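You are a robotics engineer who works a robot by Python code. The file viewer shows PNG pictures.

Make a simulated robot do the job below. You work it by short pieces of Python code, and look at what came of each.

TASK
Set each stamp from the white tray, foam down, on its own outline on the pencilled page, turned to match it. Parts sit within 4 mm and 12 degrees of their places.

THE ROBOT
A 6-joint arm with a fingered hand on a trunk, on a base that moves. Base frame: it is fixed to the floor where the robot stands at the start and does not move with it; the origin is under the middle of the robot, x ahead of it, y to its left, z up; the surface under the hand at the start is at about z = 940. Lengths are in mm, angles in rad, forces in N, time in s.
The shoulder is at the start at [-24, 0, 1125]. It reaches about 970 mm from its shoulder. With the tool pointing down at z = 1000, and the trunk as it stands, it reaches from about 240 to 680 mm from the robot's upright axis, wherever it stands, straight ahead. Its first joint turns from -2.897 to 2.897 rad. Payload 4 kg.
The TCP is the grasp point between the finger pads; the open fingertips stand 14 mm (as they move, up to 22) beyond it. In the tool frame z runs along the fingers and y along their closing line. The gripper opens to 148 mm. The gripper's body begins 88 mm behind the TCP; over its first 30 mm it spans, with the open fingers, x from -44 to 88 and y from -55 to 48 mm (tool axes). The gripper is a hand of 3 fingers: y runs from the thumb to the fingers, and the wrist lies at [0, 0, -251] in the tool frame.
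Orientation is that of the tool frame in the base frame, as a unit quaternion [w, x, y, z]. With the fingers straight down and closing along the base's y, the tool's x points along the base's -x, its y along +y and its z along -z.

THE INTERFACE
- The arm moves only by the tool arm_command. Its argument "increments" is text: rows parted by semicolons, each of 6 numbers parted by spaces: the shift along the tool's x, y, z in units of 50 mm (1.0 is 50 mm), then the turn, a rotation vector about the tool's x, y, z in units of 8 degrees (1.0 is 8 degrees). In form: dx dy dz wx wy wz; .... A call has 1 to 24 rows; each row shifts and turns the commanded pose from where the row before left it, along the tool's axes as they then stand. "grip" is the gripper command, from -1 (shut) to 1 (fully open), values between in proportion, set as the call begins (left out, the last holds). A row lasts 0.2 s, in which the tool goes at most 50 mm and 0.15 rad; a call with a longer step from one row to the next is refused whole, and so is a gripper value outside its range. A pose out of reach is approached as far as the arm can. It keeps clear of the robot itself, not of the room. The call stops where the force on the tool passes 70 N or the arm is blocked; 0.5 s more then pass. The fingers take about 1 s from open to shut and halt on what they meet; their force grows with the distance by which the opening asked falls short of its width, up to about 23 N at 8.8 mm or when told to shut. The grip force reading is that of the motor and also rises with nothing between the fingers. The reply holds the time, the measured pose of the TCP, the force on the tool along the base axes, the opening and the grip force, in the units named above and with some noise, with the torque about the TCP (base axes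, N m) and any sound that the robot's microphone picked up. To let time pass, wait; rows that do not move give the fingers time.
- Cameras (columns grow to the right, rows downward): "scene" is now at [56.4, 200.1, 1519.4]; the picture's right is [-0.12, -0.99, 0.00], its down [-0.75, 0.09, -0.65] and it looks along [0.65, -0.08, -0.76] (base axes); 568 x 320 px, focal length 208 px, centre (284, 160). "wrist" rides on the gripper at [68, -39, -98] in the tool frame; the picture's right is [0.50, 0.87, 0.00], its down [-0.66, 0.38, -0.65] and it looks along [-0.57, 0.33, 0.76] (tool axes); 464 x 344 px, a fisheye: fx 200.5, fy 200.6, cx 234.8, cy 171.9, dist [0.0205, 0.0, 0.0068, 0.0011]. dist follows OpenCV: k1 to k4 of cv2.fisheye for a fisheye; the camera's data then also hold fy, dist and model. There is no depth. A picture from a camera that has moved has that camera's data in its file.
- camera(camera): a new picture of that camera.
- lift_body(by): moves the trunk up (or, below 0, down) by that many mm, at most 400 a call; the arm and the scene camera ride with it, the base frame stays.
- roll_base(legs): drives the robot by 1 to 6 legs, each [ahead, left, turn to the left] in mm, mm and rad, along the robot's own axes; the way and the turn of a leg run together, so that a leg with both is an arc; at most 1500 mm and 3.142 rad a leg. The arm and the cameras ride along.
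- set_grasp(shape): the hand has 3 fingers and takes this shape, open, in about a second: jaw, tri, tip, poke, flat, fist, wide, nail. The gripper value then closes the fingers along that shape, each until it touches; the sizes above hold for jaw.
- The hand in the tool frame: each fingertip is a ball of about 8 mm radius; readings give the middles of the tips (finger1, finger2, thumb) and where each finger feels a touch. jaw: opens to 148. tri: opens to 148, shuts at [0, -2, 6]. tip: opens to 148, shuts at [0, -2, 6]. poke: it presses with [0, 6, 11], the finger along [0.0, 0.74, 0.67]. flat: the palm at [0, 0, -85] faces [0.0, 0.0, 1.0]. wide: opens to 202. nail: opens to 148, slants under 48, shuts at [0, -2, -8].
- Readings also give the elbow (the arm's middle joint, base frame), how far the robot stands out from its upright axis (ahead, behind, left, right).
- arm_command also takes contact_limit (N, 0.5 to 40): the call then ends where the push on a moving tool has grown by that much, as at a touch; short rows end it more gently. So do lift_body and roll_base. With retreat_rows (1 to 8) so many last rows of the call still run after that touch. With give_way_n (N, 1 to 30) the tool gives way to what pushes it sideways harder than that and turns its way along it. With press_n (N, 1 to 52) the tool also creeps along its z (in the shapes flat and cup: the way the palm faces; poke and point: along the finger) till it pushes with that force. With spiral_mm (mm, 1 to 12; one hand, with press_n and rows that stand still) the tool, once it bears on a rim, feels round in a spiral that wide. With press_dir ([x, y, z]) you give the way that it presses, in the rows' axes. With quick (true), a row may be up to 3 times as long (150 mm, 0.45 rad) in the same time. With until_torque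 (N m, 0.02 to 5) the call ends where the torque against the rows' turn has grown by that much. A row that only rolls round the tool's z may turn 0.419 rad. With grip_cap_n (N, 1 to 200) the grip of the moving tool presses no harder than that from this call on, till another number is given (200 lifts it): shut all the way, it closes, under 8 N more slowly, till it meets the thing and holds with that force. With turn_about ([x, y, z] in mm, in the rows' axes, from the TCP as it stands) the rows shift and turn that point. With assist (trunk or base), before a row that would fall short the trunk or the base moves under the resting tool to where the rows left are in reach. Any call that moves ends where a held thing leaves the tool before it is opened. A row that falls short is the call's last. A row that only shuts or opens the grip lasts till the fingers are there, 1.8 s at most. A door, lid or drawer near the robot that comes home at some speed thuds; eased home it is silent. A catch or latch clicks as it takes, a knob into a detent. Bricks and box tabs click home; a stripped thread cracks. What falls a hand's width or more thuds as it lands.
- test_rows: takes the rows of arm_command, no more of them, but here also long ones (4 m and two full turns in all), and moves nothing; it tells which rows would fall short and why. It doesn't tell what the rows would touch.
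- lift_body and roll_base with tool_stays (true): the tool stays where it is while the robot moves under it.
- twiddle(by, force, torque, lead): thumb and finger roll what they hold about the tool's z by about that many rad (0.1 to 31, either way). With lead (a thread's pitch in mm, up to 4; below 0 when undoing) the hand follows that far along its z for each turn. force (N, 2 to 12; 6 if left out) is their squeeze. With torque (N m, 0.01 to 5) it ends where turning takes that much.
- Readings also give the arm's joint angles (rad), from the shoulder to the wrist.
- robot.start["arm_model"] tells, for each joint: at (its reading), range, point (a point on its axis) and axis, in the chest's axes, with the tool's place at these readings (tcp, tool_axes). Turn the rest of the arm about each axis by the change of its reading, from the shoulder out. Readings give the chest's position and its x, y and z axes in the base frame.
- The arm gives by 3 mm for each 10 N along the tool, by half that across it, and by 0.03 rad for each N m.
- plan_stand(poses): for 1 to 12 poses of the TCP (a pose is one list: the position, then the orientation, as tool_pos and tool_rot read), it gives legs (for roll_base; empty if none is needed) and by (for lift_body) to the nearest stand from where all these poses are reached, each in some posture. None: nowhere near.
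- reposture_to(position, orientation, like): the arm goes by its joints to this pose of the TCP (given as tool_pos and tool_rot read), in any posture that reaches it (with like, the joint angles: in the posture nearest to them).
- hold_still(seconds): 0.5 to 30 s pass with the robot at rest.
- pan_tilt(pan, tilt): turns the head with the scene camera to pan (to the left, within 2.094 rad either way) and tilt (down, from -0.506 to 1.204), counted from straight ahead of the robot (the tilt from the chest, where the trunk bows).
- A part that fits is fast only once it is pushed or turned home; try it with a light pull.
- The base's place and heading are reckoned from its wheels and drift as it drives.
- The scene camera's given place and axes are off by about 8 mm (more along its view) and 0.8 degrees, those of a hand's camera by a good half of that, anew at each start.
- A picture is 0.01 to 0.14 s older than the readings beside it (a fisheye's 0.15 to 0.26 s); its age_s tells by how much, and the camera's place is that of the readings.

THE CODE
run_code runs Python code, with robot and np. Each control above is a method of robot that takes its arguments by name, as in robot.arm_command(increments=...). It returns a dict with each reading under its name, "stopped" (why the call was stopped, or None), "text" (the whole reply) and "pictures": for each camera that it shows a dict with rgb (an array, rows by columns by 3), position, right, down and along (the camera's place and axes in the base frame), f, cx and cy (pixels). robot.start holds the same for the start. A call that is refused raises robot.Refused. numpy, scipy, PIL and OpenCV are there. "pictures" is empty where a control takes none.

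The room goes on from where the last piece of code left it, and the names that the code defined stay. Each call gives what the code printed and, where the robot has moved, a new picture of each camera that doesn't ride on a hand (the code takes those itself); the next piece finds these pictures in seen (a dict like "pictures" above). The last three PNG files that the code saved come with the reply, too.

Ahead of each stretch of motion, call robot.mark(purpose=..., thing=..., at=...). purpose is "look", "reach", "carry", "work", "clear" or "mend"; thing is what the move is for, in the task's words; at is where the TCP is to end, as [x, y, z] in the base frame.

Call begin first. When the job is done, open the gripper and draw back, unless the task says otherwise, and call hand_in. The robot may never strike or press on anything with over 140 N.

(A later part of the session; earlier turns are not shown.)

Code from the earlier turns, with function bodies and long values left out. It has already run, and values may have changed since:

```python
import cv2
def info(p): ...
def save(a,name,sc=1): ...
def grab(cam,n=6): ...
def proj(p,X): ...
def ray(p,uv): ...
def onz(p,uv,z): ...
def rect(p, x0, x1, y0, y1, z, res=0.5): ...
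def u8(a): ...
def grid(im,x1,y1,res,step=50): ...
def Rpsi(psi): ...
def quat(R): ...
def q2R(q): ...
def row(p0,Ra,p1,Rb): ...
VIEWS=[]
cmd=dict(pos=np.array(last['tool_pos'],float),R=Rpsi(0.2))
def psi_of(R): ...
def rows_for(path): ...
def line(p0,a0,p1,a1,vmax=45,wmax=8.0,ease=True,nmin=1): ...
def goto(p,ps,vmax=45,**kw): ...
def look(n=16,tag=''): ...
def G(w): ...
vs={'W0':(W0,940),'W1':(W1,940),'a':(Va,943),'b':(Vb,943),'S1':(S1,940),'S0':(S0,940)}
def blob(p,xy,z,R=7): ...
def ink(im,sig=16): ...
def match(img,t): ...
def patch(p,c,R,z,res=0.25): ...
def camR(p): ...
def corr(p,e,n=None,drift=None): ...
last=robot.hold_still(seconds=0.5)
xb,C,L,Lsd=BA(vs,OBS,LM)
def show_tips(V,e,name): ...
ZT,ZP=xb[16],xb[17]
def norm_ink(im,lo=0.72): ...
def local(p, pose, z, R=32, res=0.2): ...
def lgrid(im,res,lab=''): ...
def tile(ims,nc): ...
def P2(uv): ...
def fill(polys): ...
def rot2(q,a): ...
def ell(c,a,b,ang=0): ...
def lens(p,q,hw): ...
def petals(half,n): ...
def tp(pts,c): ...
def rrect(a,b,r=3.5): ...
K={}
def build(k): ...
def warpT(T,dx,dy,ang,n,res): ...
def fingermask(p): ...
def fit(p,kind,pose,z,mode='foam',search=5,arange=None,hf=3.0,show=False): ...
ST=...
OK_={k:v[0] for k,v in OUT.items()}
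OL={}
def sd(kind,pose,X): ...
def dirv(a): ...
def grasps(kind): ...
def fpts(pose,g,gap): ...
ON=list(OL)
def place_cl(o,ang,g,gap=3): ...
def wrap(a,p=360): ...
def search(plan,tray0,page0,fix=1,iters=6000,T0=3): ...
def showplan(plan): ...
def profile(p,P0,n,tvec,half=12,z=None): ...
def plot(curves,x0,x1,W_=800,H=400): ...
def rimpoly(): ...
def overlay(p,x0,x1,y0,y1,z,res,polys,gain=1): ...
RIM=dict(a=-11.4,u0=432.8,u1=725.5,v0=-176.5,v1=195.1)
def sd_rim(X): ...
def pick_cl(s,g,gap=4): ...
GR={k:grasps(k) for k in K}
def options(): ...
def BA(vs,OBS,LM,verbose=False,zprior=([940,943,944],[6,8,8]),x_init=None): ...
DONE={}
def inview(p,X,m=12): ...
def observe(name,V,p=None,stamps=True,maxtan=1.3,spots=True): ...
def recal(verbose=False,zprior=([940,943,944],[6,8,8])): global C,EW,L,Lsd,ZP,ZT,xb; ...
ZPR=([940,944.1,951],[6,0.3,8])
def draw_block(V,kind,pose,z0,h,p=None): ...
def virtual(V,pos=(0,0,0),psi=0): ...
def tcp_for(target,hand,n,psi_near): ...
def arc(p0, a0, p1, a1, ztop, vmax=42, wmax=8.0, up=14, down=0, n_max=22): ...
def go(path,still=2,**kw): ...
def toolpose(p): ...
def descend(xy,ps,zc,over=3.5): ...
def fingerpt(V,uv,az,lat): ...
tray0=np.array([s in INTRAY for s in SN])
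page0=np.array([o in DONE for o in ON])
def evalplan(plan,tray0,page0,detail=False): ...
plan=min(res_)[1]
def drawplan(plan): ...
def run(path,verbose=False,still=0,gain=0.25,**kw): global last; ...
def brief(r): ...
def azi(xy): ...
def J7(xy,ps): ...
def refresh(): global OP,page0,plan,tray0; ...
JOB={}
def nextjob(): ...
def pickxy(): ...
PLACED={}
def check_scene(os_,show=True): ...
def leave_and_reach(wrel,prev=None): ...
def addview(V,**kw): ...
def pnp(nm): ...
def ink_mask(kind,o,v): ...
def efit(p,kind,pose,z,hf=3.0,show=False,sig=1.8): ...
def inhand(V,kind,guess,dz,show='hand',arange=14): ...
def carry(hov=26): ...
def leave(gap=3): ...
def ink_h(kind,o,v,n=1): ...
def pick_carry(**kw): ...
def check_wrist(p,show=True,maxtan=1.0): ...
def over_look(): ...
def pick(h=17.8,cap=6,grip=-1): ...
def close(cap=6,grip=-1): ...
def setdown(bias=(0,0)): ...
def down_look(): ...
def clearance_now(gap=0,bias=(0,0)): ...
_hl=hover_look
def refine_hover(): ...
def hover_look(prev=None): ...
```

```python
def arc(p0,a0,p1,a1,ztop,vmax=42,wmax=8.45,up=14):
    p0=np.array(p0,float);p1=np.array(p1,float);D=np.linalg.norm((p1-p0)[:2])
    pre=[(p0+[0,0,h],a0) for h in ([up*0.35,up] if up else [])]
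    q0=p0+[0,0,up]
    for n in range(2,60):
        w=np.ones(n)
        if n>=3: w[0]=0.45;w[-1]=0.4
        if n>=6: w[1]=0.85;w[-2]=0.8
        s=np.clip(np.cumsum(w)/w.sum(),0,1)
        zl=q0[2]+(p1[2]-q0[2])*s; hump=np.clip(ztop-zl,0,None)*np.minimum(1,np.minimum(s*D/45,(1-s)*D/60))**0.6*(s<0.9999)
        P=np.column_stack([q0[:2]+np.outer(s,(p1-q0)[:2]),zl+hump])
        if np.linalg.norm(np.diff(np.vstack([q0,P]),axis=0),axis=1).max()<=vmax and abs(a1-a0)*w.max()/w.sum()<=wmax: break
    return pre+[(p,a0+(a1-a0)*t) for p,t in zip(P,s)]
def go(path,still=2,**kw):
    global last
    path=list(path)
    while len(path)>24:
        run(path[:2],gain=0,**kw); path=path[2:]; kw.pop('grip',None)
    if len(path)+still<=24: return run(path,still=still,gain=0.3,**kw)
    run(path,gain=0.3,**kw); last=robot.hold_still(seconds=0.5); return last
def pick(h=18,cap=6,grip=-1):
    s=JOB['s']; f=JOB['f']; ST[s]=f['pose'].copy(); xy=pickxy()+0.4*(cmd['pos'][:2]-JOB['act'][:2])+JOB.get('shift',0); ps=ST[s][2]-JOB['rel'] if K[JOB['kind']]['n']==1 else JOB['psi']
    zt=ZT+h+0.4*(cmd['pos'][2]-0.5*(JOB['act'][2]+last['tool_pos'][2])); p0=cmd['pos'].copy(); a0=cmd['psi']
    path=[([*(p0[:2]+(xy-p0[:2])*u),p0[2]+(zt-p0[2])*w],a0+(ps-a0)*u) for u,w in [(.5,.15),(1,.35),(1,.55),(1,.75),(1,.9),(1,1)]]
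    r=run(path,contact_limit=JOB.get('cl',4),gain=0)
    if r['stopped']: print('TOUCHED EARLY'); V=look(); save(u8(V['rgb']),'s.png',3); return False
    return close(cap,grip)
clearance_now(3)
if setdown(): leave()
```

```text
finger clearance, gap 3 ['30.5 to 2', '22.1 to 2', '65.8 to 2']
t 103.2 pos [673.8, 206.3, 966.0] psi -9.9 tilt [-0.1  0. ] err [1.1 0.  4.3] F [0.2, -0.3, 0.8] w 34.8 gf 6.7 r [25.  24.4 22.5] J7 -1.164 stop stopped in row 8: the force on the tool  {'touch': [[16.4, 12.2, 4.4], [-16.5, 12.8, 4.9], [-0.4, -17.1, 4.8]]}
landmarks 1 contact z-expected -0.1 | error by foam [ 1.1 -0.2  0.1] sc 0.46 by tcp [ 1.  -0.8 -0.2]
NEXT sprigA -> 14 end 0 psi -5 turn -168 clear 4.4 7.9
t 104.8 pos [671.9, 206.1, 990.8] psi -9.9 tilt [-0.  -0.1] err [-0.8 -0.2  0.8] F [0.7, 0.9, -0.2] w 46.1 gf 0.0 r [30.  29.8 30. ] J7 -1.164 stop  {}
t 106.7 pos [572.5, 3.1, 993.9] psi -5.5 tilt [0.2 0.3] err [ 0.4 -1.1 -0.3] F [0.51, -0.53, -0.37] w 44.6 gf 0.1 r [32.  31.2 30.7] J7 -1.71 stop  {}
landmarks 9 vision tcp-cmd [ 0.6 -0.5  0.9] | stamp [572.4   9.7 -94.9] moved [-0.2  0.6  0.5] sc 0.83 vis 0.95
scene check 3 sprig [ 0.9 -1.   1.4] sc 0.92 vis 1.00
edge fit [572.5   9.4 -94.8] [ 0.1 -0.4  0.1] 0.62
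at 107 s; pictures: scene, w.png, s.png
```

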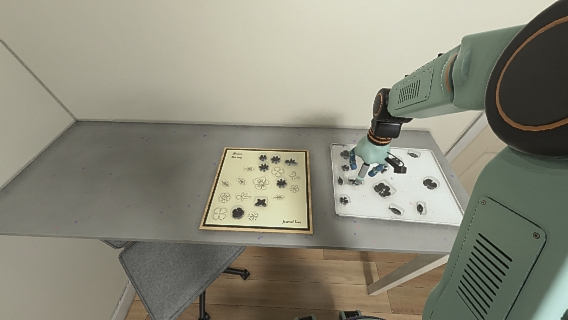

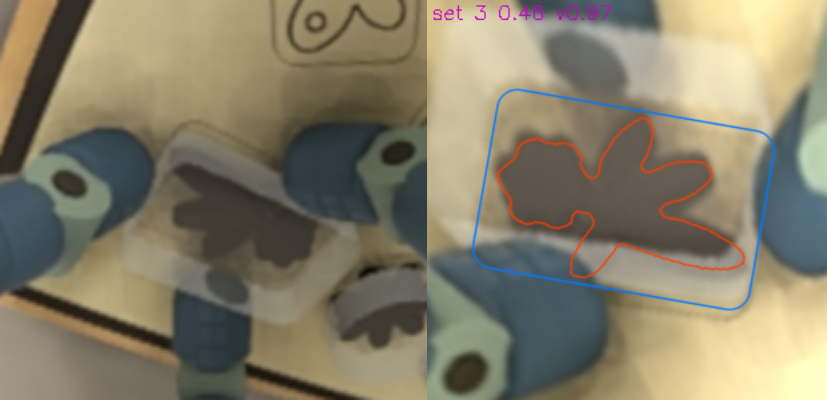

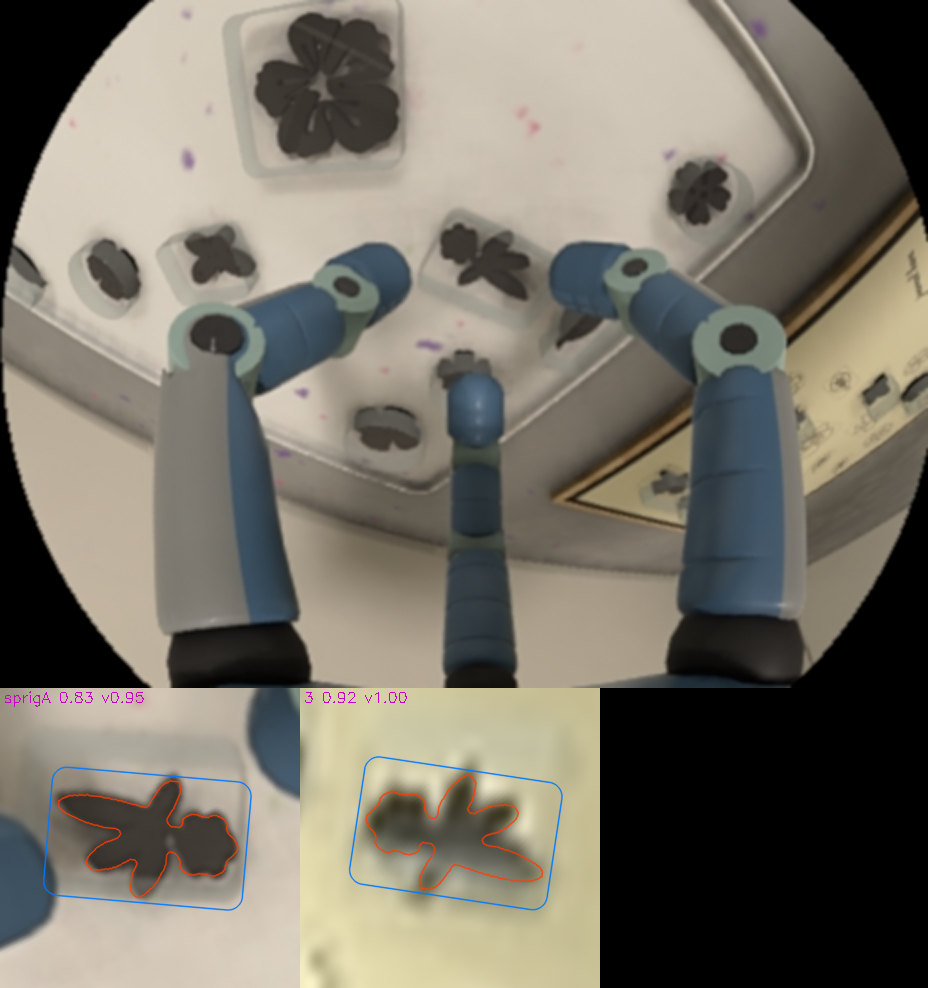

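```python
pick_carry(); clearance_now(0); clearance_now(3)
```

```text
t 108.6 pos [572.1, 4.5, 962.7] psi -4.9 tilt [ 0.2 -0.2] err [ 0.2 -0.1  0.6] F [-0.1, -0.1, 0.4] w 44.6 gf 0.1 r [32.  31.2 30.7] J7 -1.7 stop  {}
t 109.6 pos [572.1, 4.4, 962.7] psi -5.0 tilt [ 0.2 -0.2] err [ 0.2 -0.2  0.6] F [0.16, 0.23, 0.19] w 33.0 gf 6.1 r [24.4 24.9 22.7] J7 -1.7 stop  {'touch': [[15.3, 11.1, 5.7], [-17.1, 13.2, 6.7], [-0.1, -16.9, 5.9]]}
landmarks 6 dz 18.0 in hand [  1.8   7.8 -91.8] expected [ -0.6   5.5 -90. ] sc 0.61 vis 0.96
t 114.9 pos [549.9, 385.4, 994.7] psi -171.2 tilt [0.1 0.1] err [-1.1 -1.4  0.2] F [0.1, -0.6, -1.2] w 33.3 gf 6.1 r [24.6 25.5 22.1] J7 2.101 stop  {'touch': [[15.8, 13.4, 5.4], [-15.7, 13.0, 5.1], [-0.4, -16.8, 6.2]]}
landmarks 6 vision tcp-cmd [-0.5 -1.4 -0.2] psi 0.2 | hand [  1.6   9.  -92.2] change [ 0.2  1.4 -0.3] sc 0.63 | outline [-0.1  0.3 -1.3] sc 0.52
finger clearance, gap 0 ['41.9 to 16', '11.0 to 18', '26.8 to 18']
finger clearance, gap 3 ['44.1 to 16', '10.1 to 18', '28.7 to 18']
at 115 s; pictures: scene, x.png, s.png
```

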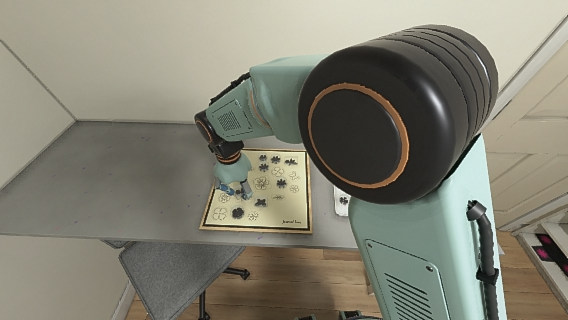

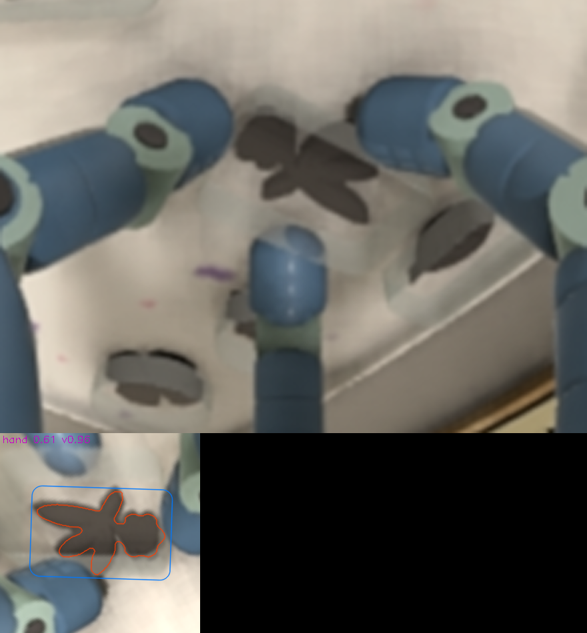

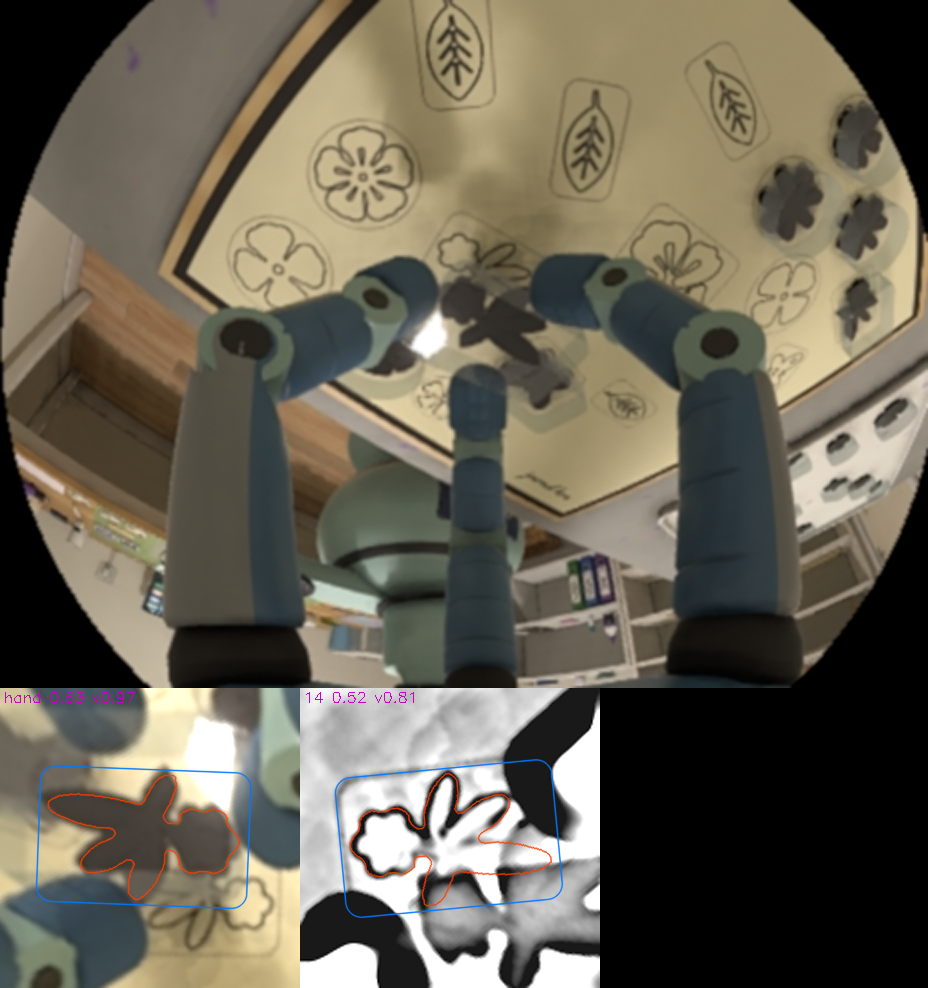

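```python
ok=setdown(); recal(False,ZPR)
if ok: refresh(); showplan(plan)
print(ST['leafD'],ST['leafA'])
```

```text
t 117.7 pos [551.7, 390.4, 968.0] psi -171.2 tilt [-0.   0.1] err [0.5 1.3 3.8] F [0.2, 0.3, 1.7] w 32.8 gf 6.1 r [24.6 25.5 22.1] J7 2.108 stop stopped in row 9: the force on the tool  {'touch': [[14.8, 12.6, 5.3], [-16.8, 12.9, 4.8], [-0.1, -16.2, 6.4]]}
landmarks 4 contact z-expected -1.2 | error by foam [1.  0.9 0.6] sc 0.54 by tcp [0.6 0.4 0. ]
cost 291 526
wrist [-2.6682 -4.1483 10.4435 -0.0034  0.0039 -0.0017] [0.1875 0.2713 0.2899 0.0008 0.0007 0.0007]
scene [ 0.1935  1.5919 -1.4384 -0.0069 -0.0038 -0.0146]
z [939.7434 944.2057 950.9591] [0.339  0.2976 0.3924]
leafD 4 end 0 turn 29 pick -2.5 place 17.0
bigA 10 end 180 turn -9 pick 8.1 place 5.2
leafB 9 end 180 turn -14 pick 7.9 place 3.3
leafA 8 wide 270 turn 50 pick -1.1 place 4.4
roseA 13 o 42 turn 49 pick 11.4 place 7.4
smallC 12 o 102 turn -10 pick 6.4 place 7.4
cloverA 17 o 30 turn 52 pick 6.9 place 6.2
smallB 19 o 27 turn 9 pick 23.2 place 6.0
leafC 15 end 180 turn -67 pick 25.7 place 4.2
flyA 7 end 270 turn -92 pick 76.8 place 1.7
cloverB 6 o 30 turn 26 pick 12.6 place -1.9
[ 668.4425 -242.6295   54.6022] [582.6544  58.3961  -4.6877]
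at 118 s; pictures: scene, w.png
```

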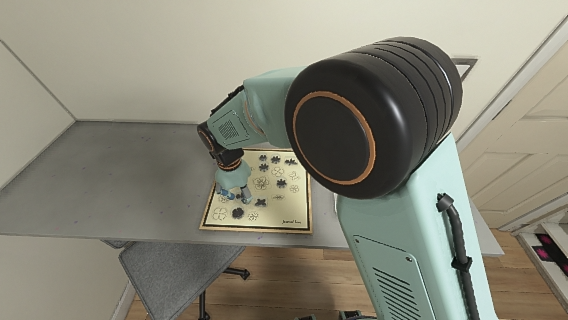

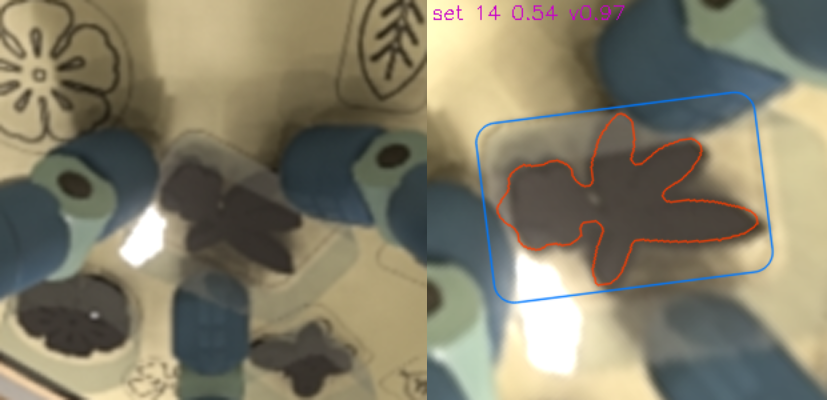

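```python
def vname(tag): return [k for k in vs if vs[k][0].get('tag')==tag][-1]
def finger_polys(pose,g,gap,shift=(0,0)):
    X,rr=fpts(pose,g,gap); return [(ell(x+shift,8.5,8.5),(0,200,0)) for x in X[:3]]
ims=[]
for tag,s,gi in [('hover sprigB','leafD',0),('gripped sprigB','leafD',0)]:
    p=C[vname(tag)]; f=efit(p,'leaf',ST[s],ZT); print(f['pose'],f['sc']); x,y=ST[s][:2]
    ims.append(overlay(p,x-50,x+50,y-55,y+55,ZT+9,0.15,[(rimpoly(),(255,0,0)),(rot2(K['leaf']['poly'],f['pose'][2])+f['pose'][:2],(0,100,255))]+finger_polys(f['pose'],GR['leaf'][gi],4),1.2))
save(np.hstack(ims),'s.png')
ims=[]
for v,s,gi in [('c','leafA',5),('a','leafA',5)]:
    p=C[v]; f=efit(p,'leaf',ST[s],ZT); print(f['pose'],f['sc']); x,y=ST[s][:2]
    ims.append(overlay(p,x-50,x+50,y-55,y+55,ZT+9,0.15,[(rimpoly(),(255,0,0)),(rot2(K['leaf']['poly'],f['pose'][2])+f['pose'][:2],(0,100,255))]+finger_polys(f['pose'],GR['leaf'][gi],4),1.2))
save(np.hstack(ims),'x.png')
```

```text
[ 667.7965 -242.9145   56.6582] 0.6674903631210327
[ 667.8485 -242.7256   56.1097] 0.6826443672180176
[583.0895  58.2878  -6.0366] 0.6142792105674744
[582.6426  58.0905  -7.2075] 0.5830444097518921
at 118 s; pictures: s.png, x.png
```

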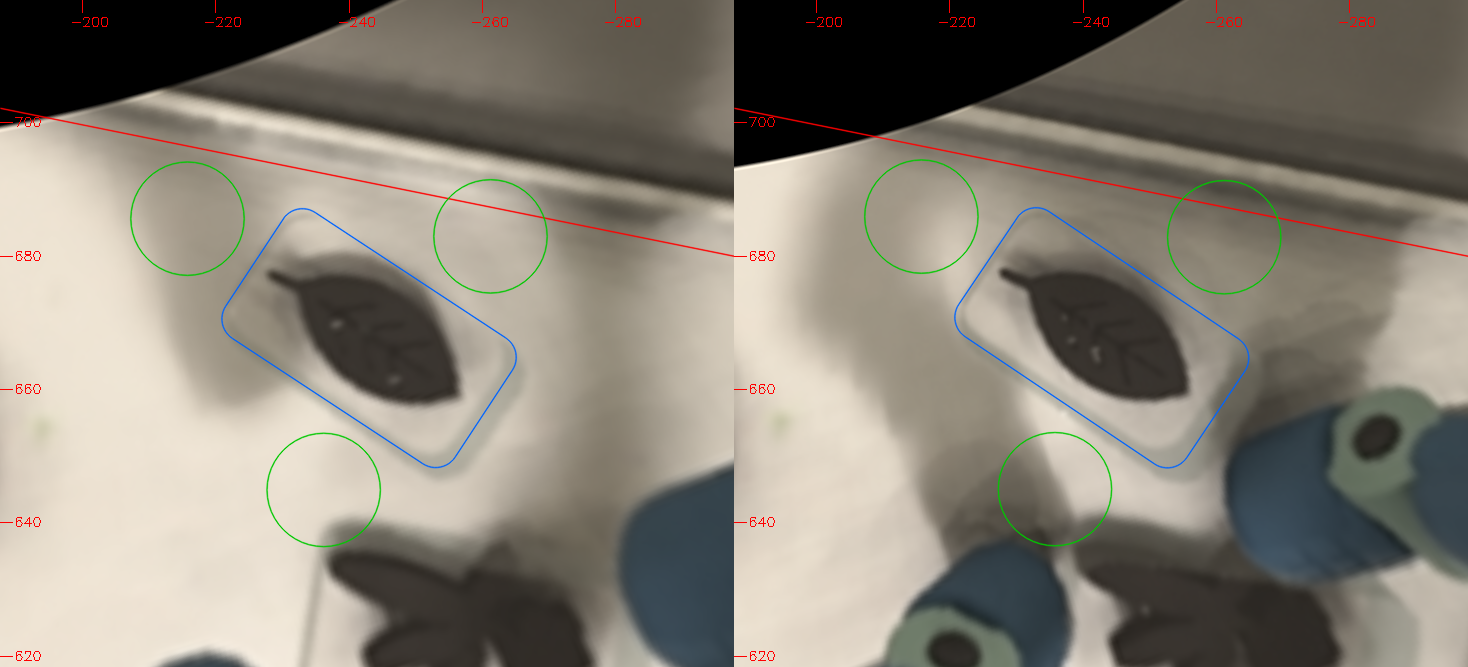

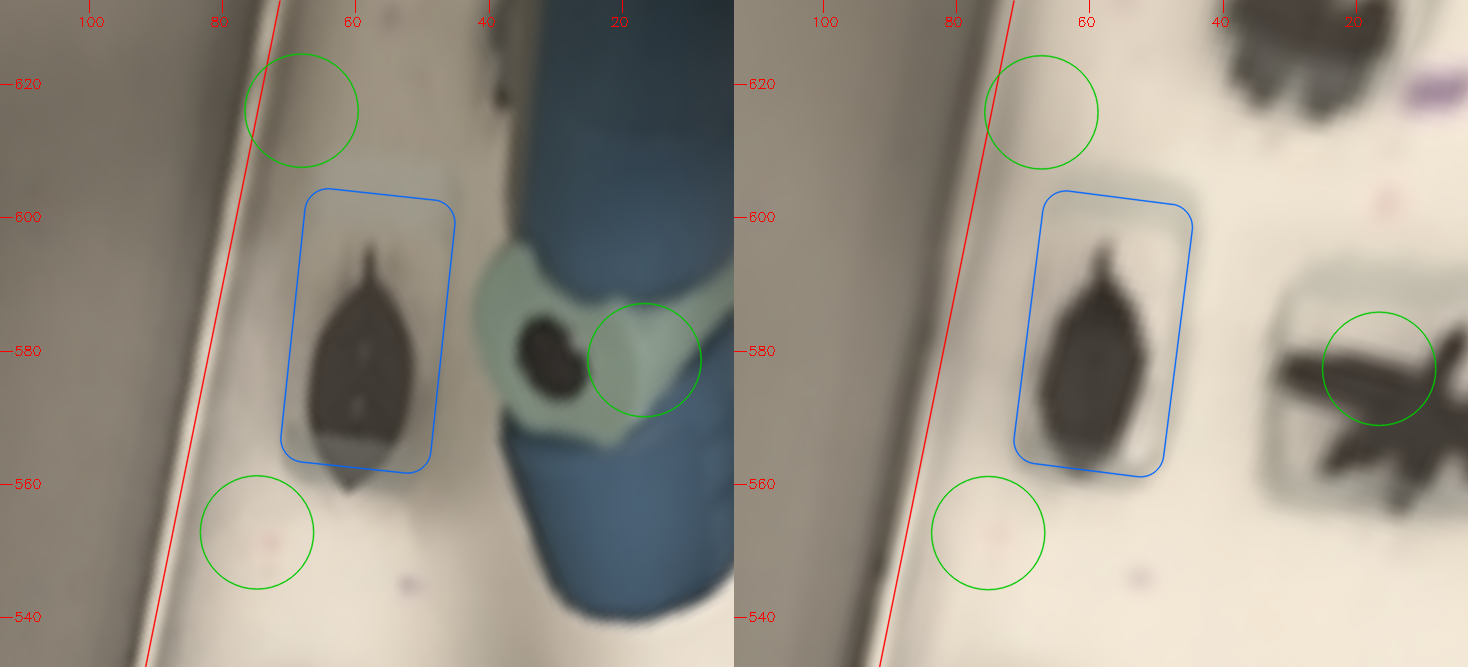

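```python
RIM['u1']=732; RIM['u0']=433.5; RIM['v1']=195.5; ST['leafD']=np.array([667.8,-242.8,56.4]); ST['leafA']=np.array([582.8,58.2,-6.6])
leave()
```

```text
NEXT leafD -> 4 end 0 psi -94 turn 27 clear 4.1 17.0
t 119.4 pos [551.1, 389.3, 991.2] psi -171.2 tilt [0.1 0.1] err [-0.1  0.2 -0.8] F [0.2, 0.0, 0.3] w 45.6 gf 0.1 r [29.7 30.2 29.3] J7 2.105 stop  {}
t 123.3 pos [674.3, -236.5, 993.1] psi -93.5 tilt [-0.2  0.2] err [ 3.   1.  -1.1] F [0.68, -0.23, -0.22] w 36.3 gf 0.0 r [25.5 25.3 25.5] J7 -0.52 stop  {}
landmarks 1 vision tcp-cmd [ 2.8  0.6 -0.8] | stamp [ 672.7 -239.6   32.9] moved [  4.9   3.2 -23.5] sc 0.81 vis 0.85
scene check 14 sprig [2.1 1.1 1.3] sc 0.94 vis 1.00
edge fit [ 670.2 -240.9   40.9] [-2.5 -1.3  8. ] 0.39
at 123 s; pictures: scene, s.png
```

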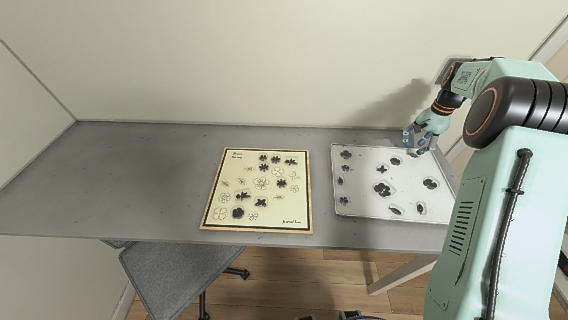

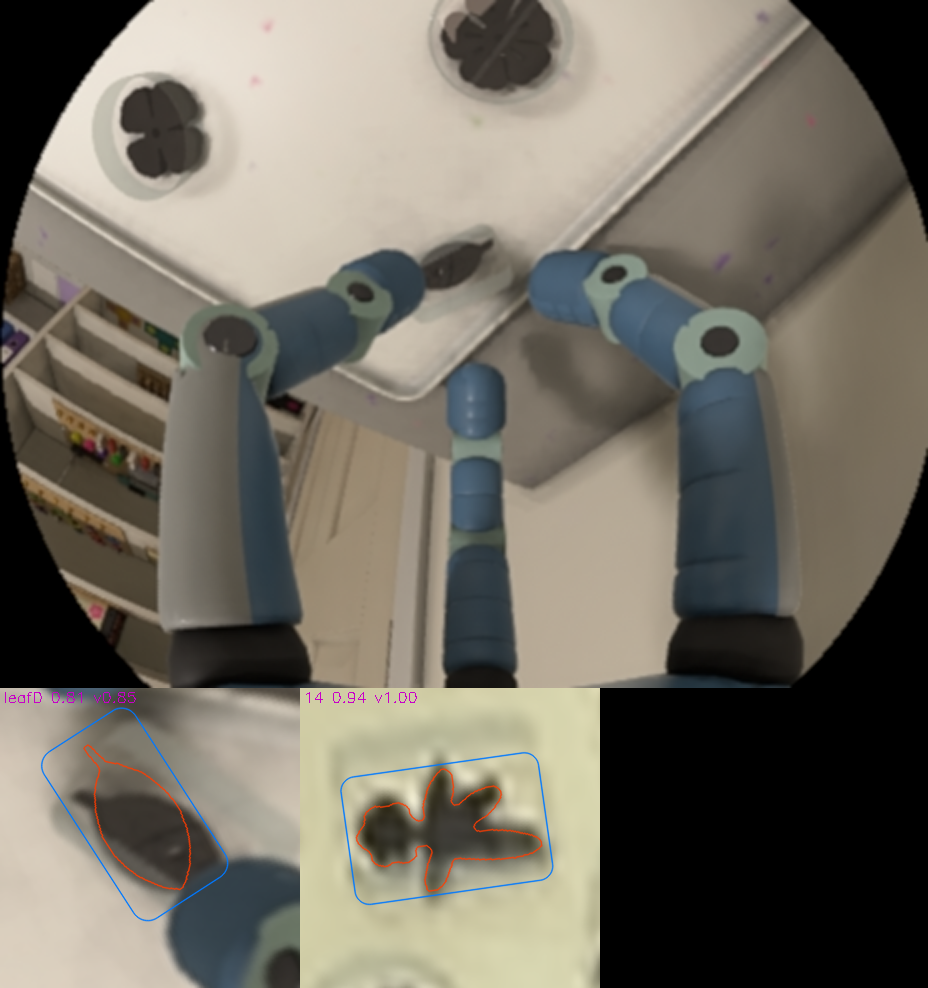

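```python
f=efit(JOB['p'],'leaf',ST['leafD'],ZT,show='leafD'); print(f['pose'],f['pose']-ST['leafD'],f['sc']); JOB['f']=f
def refine_hover():
    a=efit(JOB['p'],JOB['kind'],JOB['f']['pose'],ZT,show='edge'); b=efit(JOB['p'],JOB['kind'],ST[JOB['s']],ZT,show='edge'); f=a if a['sc']>b['sc']+0.01 else b
    print('edge fit',f['pose'].round(1),'moved',(f['pose']-ST[JOB['s']]).round(1),'%.2f'%f['sc']); JOB['f']=f
def inhand(V,kind,guess,dz,show='hand',arange=14):
    p=virtual(V); f=fit(p,kind,guess,-dz,search=4,arange=arange); c=[efit(p,kind,g,-dz,show=show) for g in (f['pose'],np.array(guess,float),np.array(guess,float)+[*(np.array(guess[:2])*0.35),0])]
    return max(c,key=lambda f:f['sc'])
def pick(h=18,cap=6,grip=-1):
    s=JOB['s']; f=JOB['f']; ST[s]=f['pose'].copy(); xy=pickxy()+0.05*(cmd['pos'][:2]-JOB['act'][:2])+JOB.get('shift',0); ps=ST[s][2]-JOB['rel'] if K[JOB['kind']]['n']==1 else JOB['psi']
    zt=ZT+h+0.3*(cmd['pos'][2]-0.5*(JOB['act'][2]+last['tool_pos'][2])); p0=cmd['pos'].copy(); a0=cmd['psi']
    path=[([*(p0[:2]+(xy-p0[:2])*u),p0[2]+(zt-p0[2])*w],a0+(ps-a0)*u) for u,w in [(.5,.15),(1,.35),(1,.55),(1,.75),(1,.9),(1,1)]]
    r=run(path,contact_limit=JOB.get('cl',4),gain=0)
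    if r['stopped']: print('TOUCHED EARLY'); V=look(); save(u8(V['rgb']),'s.png',3); return False
    return close(cap,grip)
def setdown(bias=(0,0)):
    o=JOB['o']; kd=JOB['kind']; JOB['hand']=JOB['hand2']; tg=OL[o]+[*bias,0]; xy,ps=tcp_for(tg,JOB['hand'],K[kd]['n'],cmd['psi'])
    zoff=0.5*(cmd['pos'][2]-JOB['act'][2])
    r=run(descend(xy+0.25*(cmd['pos'][:2]-JOB['act'][:2]),ps,ZP+JOB['dz']+zoff-0.5,over=4.5),contact_limit=2.0,gain=0)
    DONE[o]=JOB['s']; JOB['contact']=bool(r['stopped']); return down_look()
x,y=f['pose'][:2]
save(np.hstack([cv2.resize(f['im'],(667,667)),overlay(JOB['p'],x-50,x+50,y-55,y+55,ZT+9,0.15,[(rimpoly(),(255,0,0)),(rot2(K['leaf']['poly'],f['pose'][2])+f['pose'][:2],(0,100,255))]+finger_polys(f['pose'],JOB['g'],3.2),1.2)]),'s.png')
```

```text
[ 667.891  -242.2946   55.8806] [ 0.091   0.5054 -0.5194] 0.69638991355896
at 123 s; pictures: s.png
```

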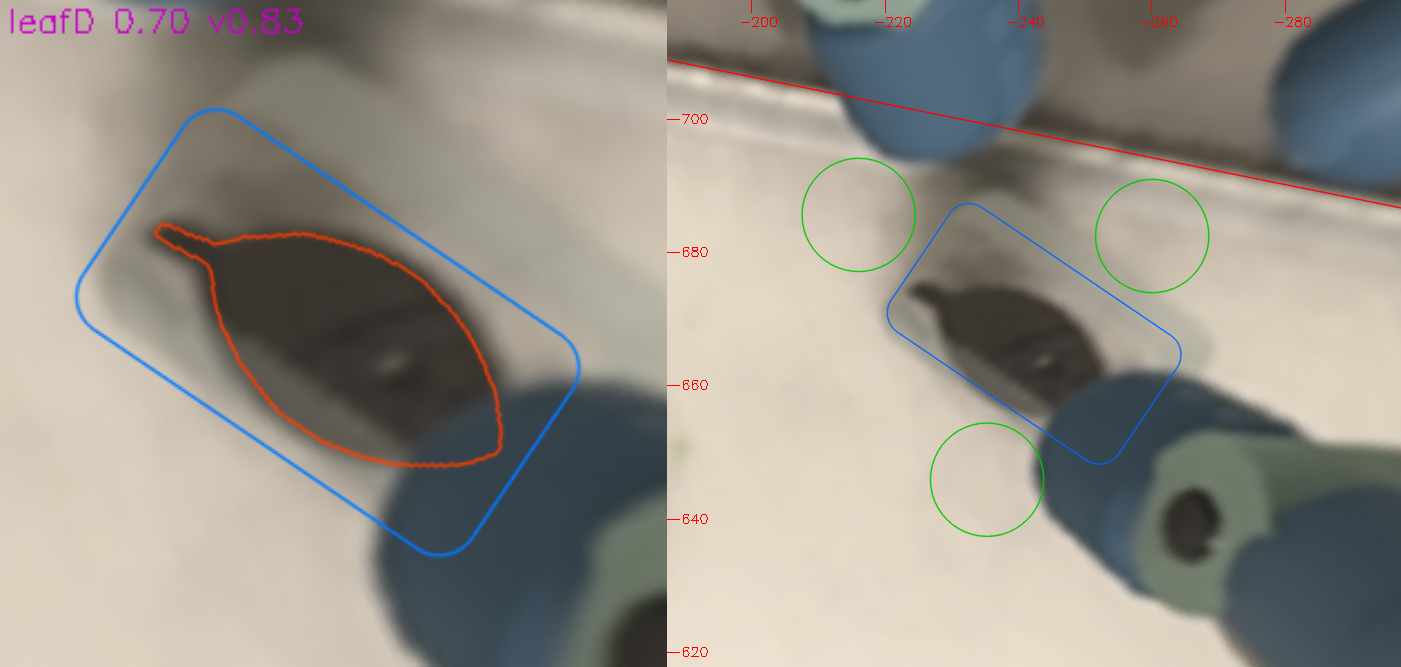

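```python
pick_carry(); clearance_now(0); clearance_now(3)
```

```text
t 125.1 pos [670.4, -235.9, 964.0] psi -94.0 tilt [-0.2 -0.3] err [-0.9  1.2  1.6] F [0.3, 0.5, 0.2] w 36.3 gf 0.0 r [25.5 25.3 25.5] J7 -0.506 stop  {}
t 126.8 pos [670.4, -235.9, 963.9] psi -94.0 tilt [-0.2 -0.3] err [-0.9  1.2  1.5] F [0.08, -0.13, 0.0] w 22.3 gf 4.4 r [13.5 18.1 18. ] J7 -0.506 stop  {'touch': [[5.6, 3.1, 5.0], [-13.0, 5.0, 5.0], [-2.1, -14.1, 4.5]]}
landmarks 2 dz 19.4 in hand [ 12.   -5.3 148.4] expected [  6.   -3.5 150. ] sc 0.57 vis 0.37
t 131.2 pos [657.7, 373.7, 996.6] psi -64.3 tilt [-0.1  0.1] err [-2.   0.3  1. ] F [0.1, 0.18, -0.13] w 22.1 gf 4.7 r [13.5 18.1 18. ] J7 0.086 stop  {'touch': [[6.7, 2.7, 4.9], [-13.0, 5.4, 5.3], [-1.8, -14.0, 5.9]]}
landmarks 5 vision tcp-cmd [-1.8 -0.   0.4] psi 0.1 | hand [ 11.8  -5.2 146.3] change [ 0.3  0.4 -1.3] sc 0.65 | outline [-0.   0.9  1.2] sc 0.63
  wrist check 16 fly [-2.8 -0.6  1.4] sc 0.52 tan 0.84
finger clearance, gap 0 ['49.3 to 5', '25.5 to 5', '28.6 to 5']
finger clearance, gap 3 ['61.0 to 5', '24.3 to 5', '28.4 to 5']
at 131 s; pictures: scene, x.png, s.png
```

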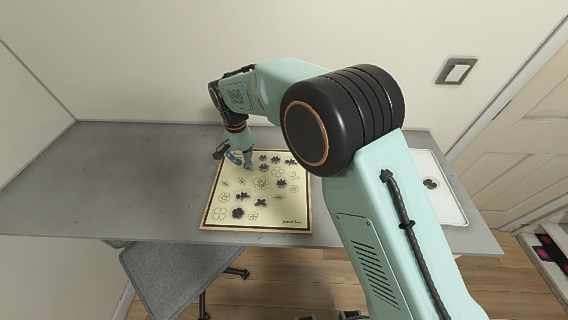

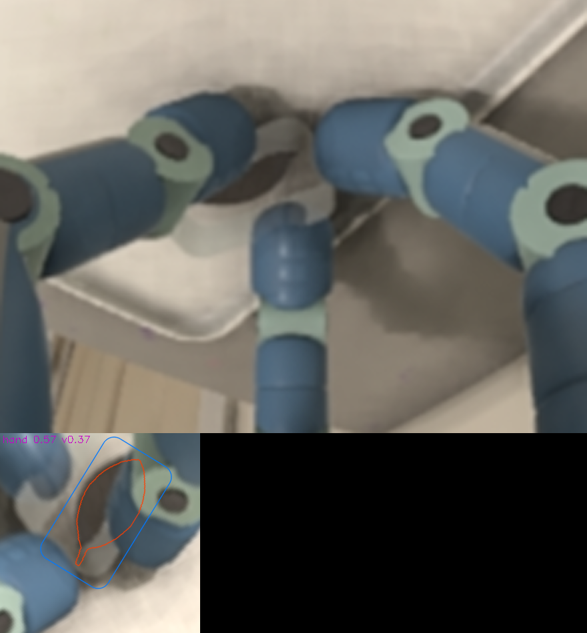

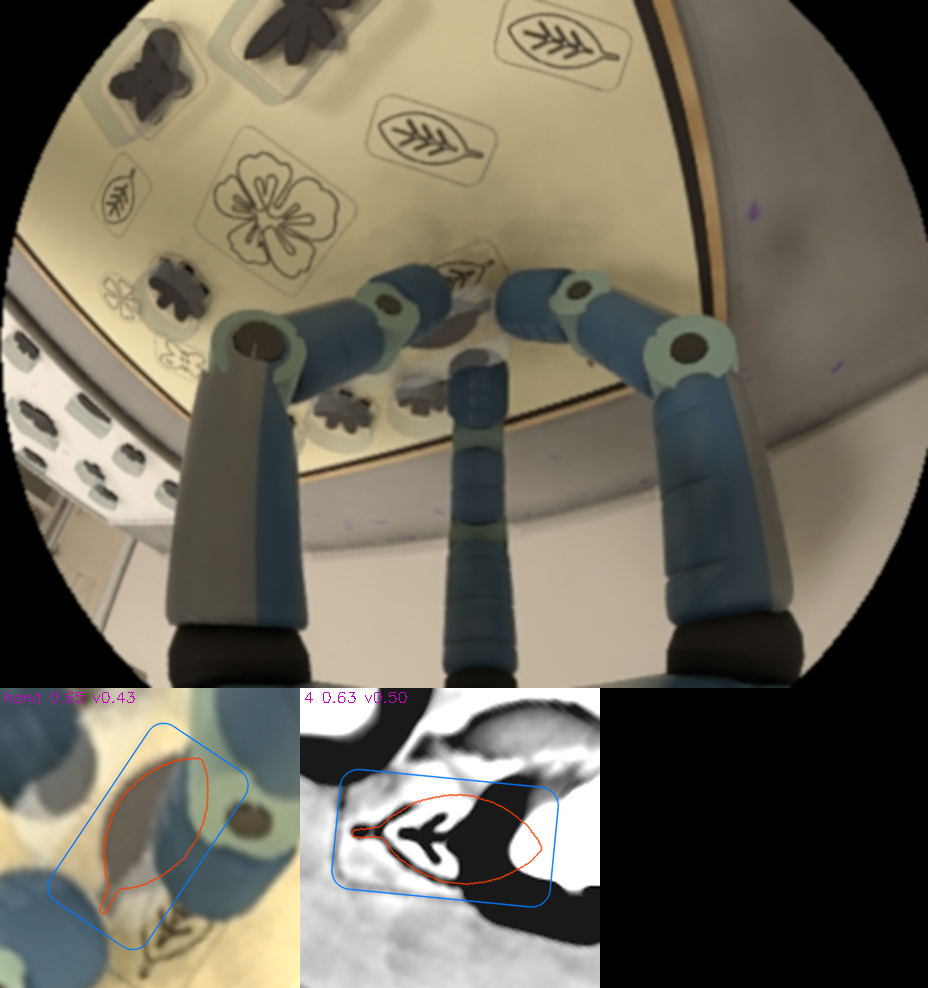

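```python
JOB['hand2']=np.array([11.8,-5.9,148.0])
ok=setdown(); print(ok)
V=VIEWS[-1]; save(u8(V['rgb'][90:220,170:310]*1.4),'s.png',7)
```

```text
t 133.3 pos [659.7, 373.1, 968.2] psi -64.8 tilt [-0.1  0.1] err [-0.7 -0.7  3.3] F [-0.1, -0.6, 0.8] w 22.2 gf 4.0 r [13.5 18.1 18. ] J7 0.094 stop stopped in row 8: the force on the tool  {'touch': [[6.6, 3.0, 4.2], [-13.1, 4.9, 4.6], [-1.6, -13.6, 4.9]]}
landmarks 2 contact z-expected -0.7 | error by foam [ 0.1 -2.3 -3.3] sc 0.55 by tcp [-0.2 -0.5 -0. ]
True
at 133 s; pictures: scene, w.png, s.png
```

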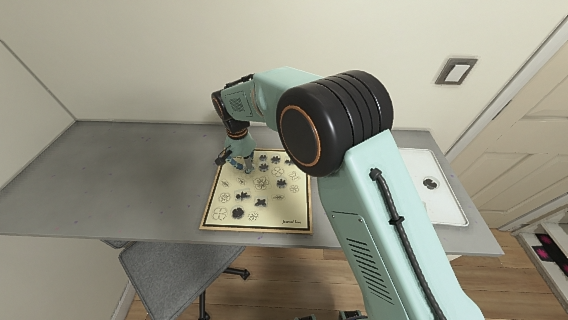

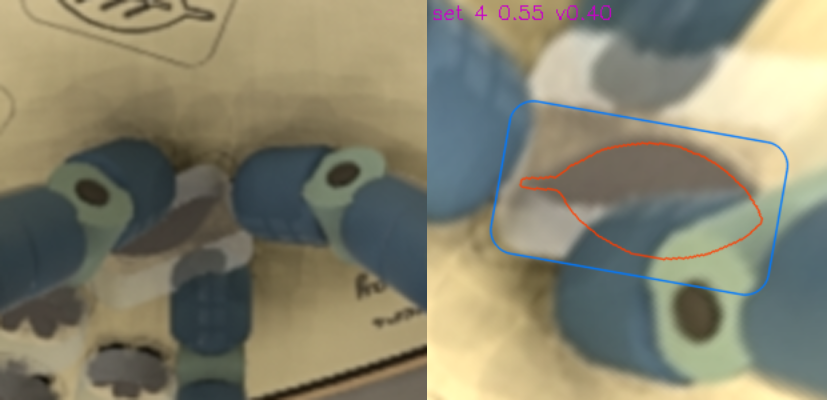

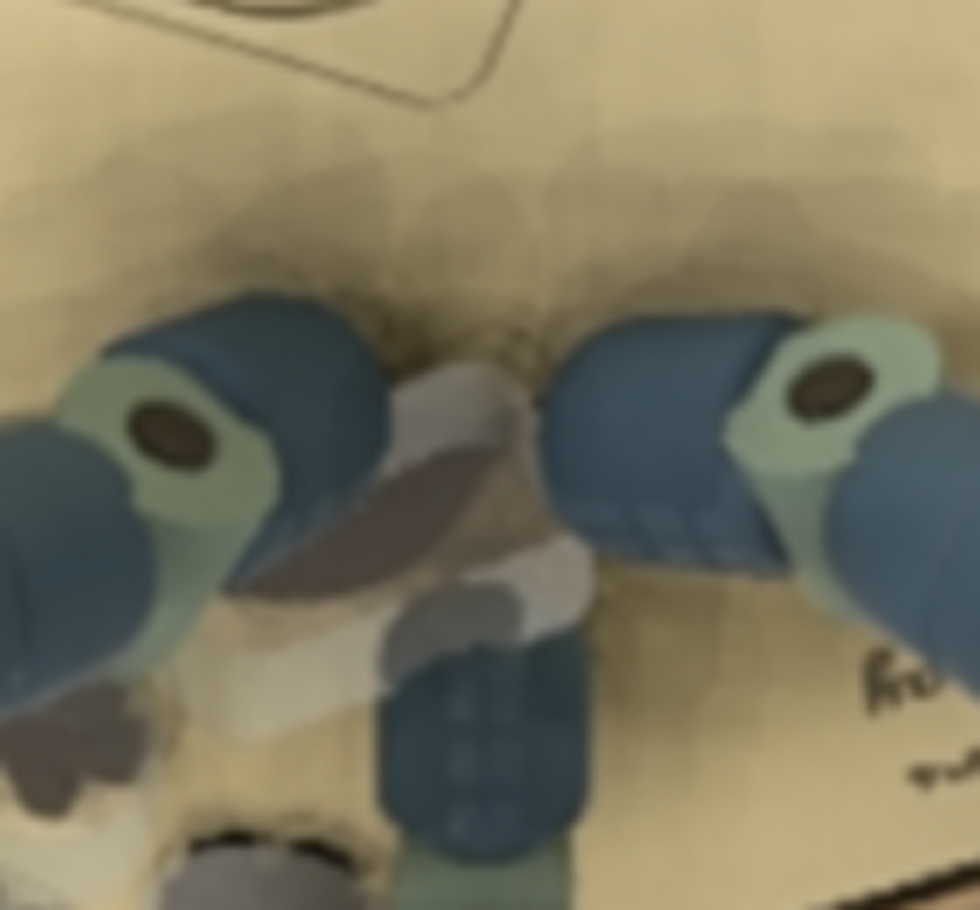

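```python
CREEP={'big':2.5,'leaf':6,'fly':2.5,'sprig':3}
for g in GR['big']: g['c']=dirv(g['phi'])*-3.5
def place_cl(o,ang,g,gap=3):
    if g['type']=='end':
        g=dict(g); g['c']=g['c']+dirv(g['phi'])*CREEP[OK_[o]]; g['r']-={'leaf':2}.get(OK_[o],0.5)
    X,rr=fpts((OL[o][0],OL[o][1],ang),g,gap)
    return np.array([(sd(OK_[t],OL[t]+PLACED.get(t,0),X)-rr).min() if t!=o else 99 for t in ON])
refresh(); showplan(plan)
res_=[search(plan,tray0,page0,fix=0,iters=5000,T0=8) for i in range(2)]; print(evalplan(plan,tray0,page0),[r[0] for r in res_]); showplan(min(res_)[1])
save(drawplan(min(res_)[1]),'w.png')
```

```text
bigA 10 end 180 turn -9 pick 9.9 place 3.0
leafB 9 end 0 turn -14 pick 0.7 place 8.4
leafA 8 wide 270 turn 52 pick 0.5 place 4.4
roseA 13 o 42 turn 49 pick 11.4 place 6.5
smallC 12 o 102 turn -10 pick 6.8 place 7.9
cloverA 17 o 27 turn 52 pick 10.0 place 6.6
smallB 19 o 27 turn 9 pick 23.6 place 5.4
leafC 15 end 180 turn -67 pick 25.0 place 2.0
flyA 7 end 270 turn -92 pick 83.3 place -0.2
cloverB 6 o 30 turn 26 pick 12.6 place -1.5
84.4493719376429 [np.float64(79.0625297667152), np.float64(79.0625297667152)]
bigA 10 end 180 turn -9 pick 9.9 place 3.0
leafC 9 end 0 turn -120 pick 4.8 place 8.4
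leafA 8 wide 270 turn 52 pick 0.5 place 4.4
roseA 13 o 42 turn 49 pick 11.4 place 6.5
cloverA 17 o 27 turn 52 pick 10.0 place 6.6
smallC 12 o 102 turn -10 pick 6.8 place 7.9
smallB 19 o 27 turn 9 pick 23.6 place 5.4
flyA 7 end 270 turn -92 pick 83.3 place -0.2
cloverB 6 o 30 turn 26 pick 12.6 place -1.5
leafB 15 end 180 turn 39 pick 7.2 place 2.0
at 133 s; pictures: w.png
```

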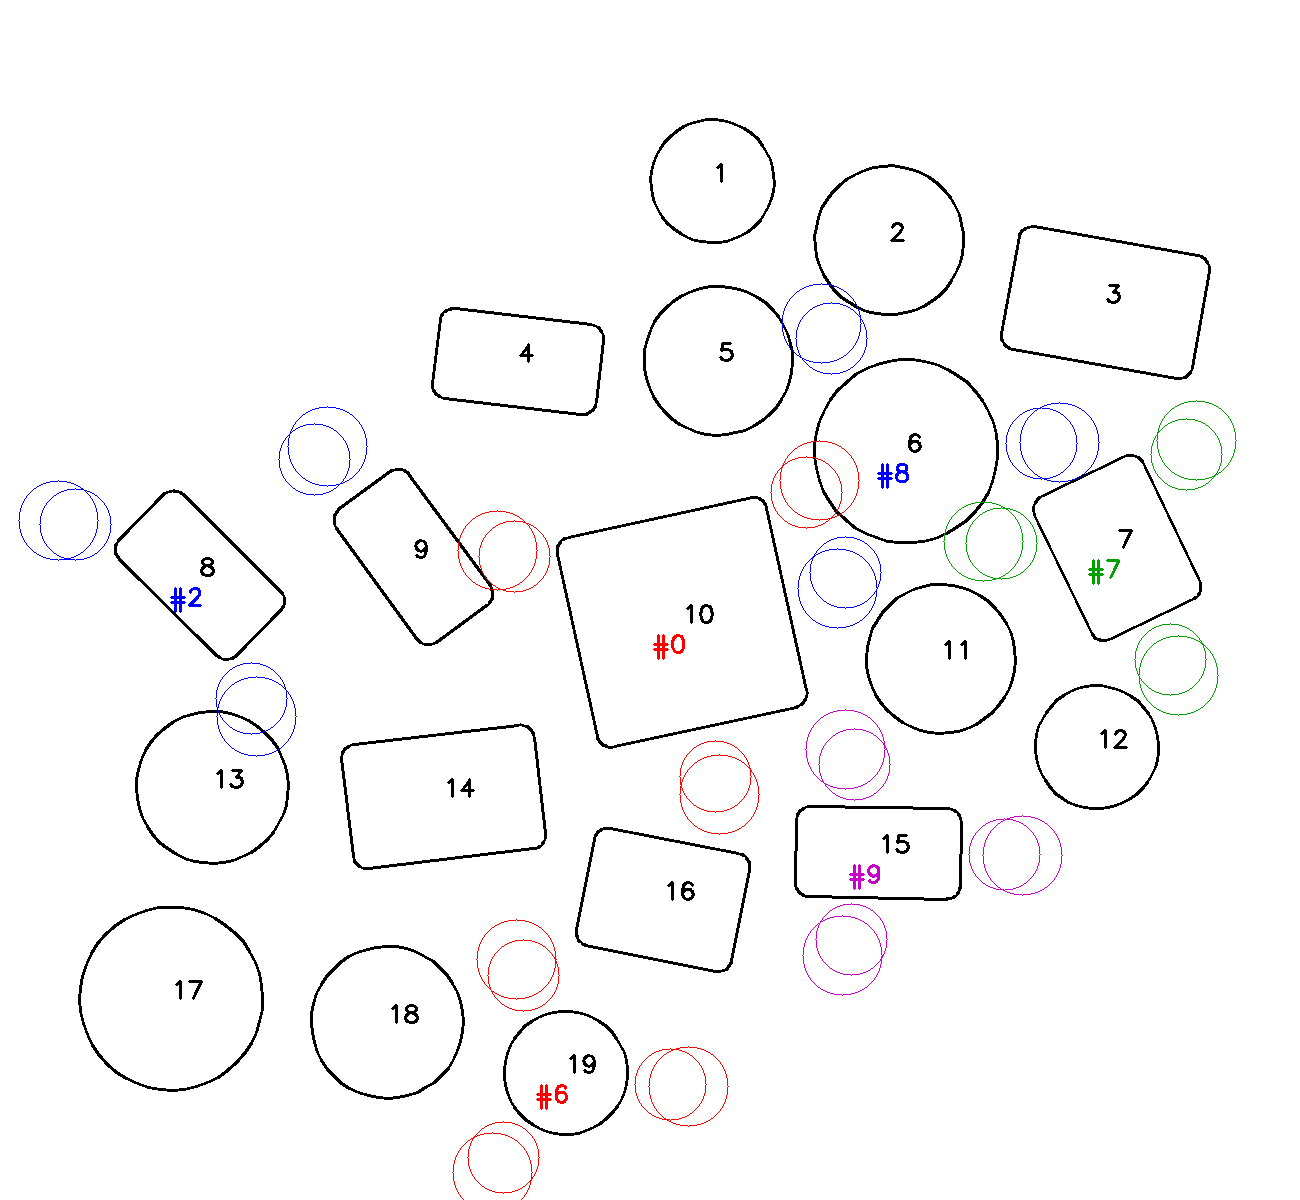

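```python
plan=min(res_)[1]; leave(gap=2.5)
```

```text
NEXT bigA -> 10 end 180 psi -68 turn -9 clear 9.9 3.0
t 135.1 pos [659.2, 373.8, 992.9] psi -64.8 tilt [-0.1  0.1] err [-1.2  0.   0.7] F [0.0, -0.4, 0.0] w 35.3 gf 0.1 r [24.  24.2 25. ] J7 0.093 stop  {}
t 138.2 pos [537.7, -68.2, 994.0] psi -68.1 tilt [ 0.  -0.2] err [ 1.6  1.6 -0.2] F [0.2, -0.32, -0.19] w 72.5 gf 0.0 r [43.1 44.  44.3] J7 -0.806 stop  {}
landmarks 7 vision tcp-cmd [ 1.3  1.5 -0.2] | stamp [533.1 -71.5  22.7] moved [ 0.3 -0.4  0.9] sc 0.90 vis 1.00
scene check 4 leaf [-0.7 -0.7  1.6] sc 0.95 vis 1.00
edge fit [533.  -71.2  22.4] moved [ 0.1 -0.1  0.6] 0.65
at 138 s; pictures: scene, s.png
```

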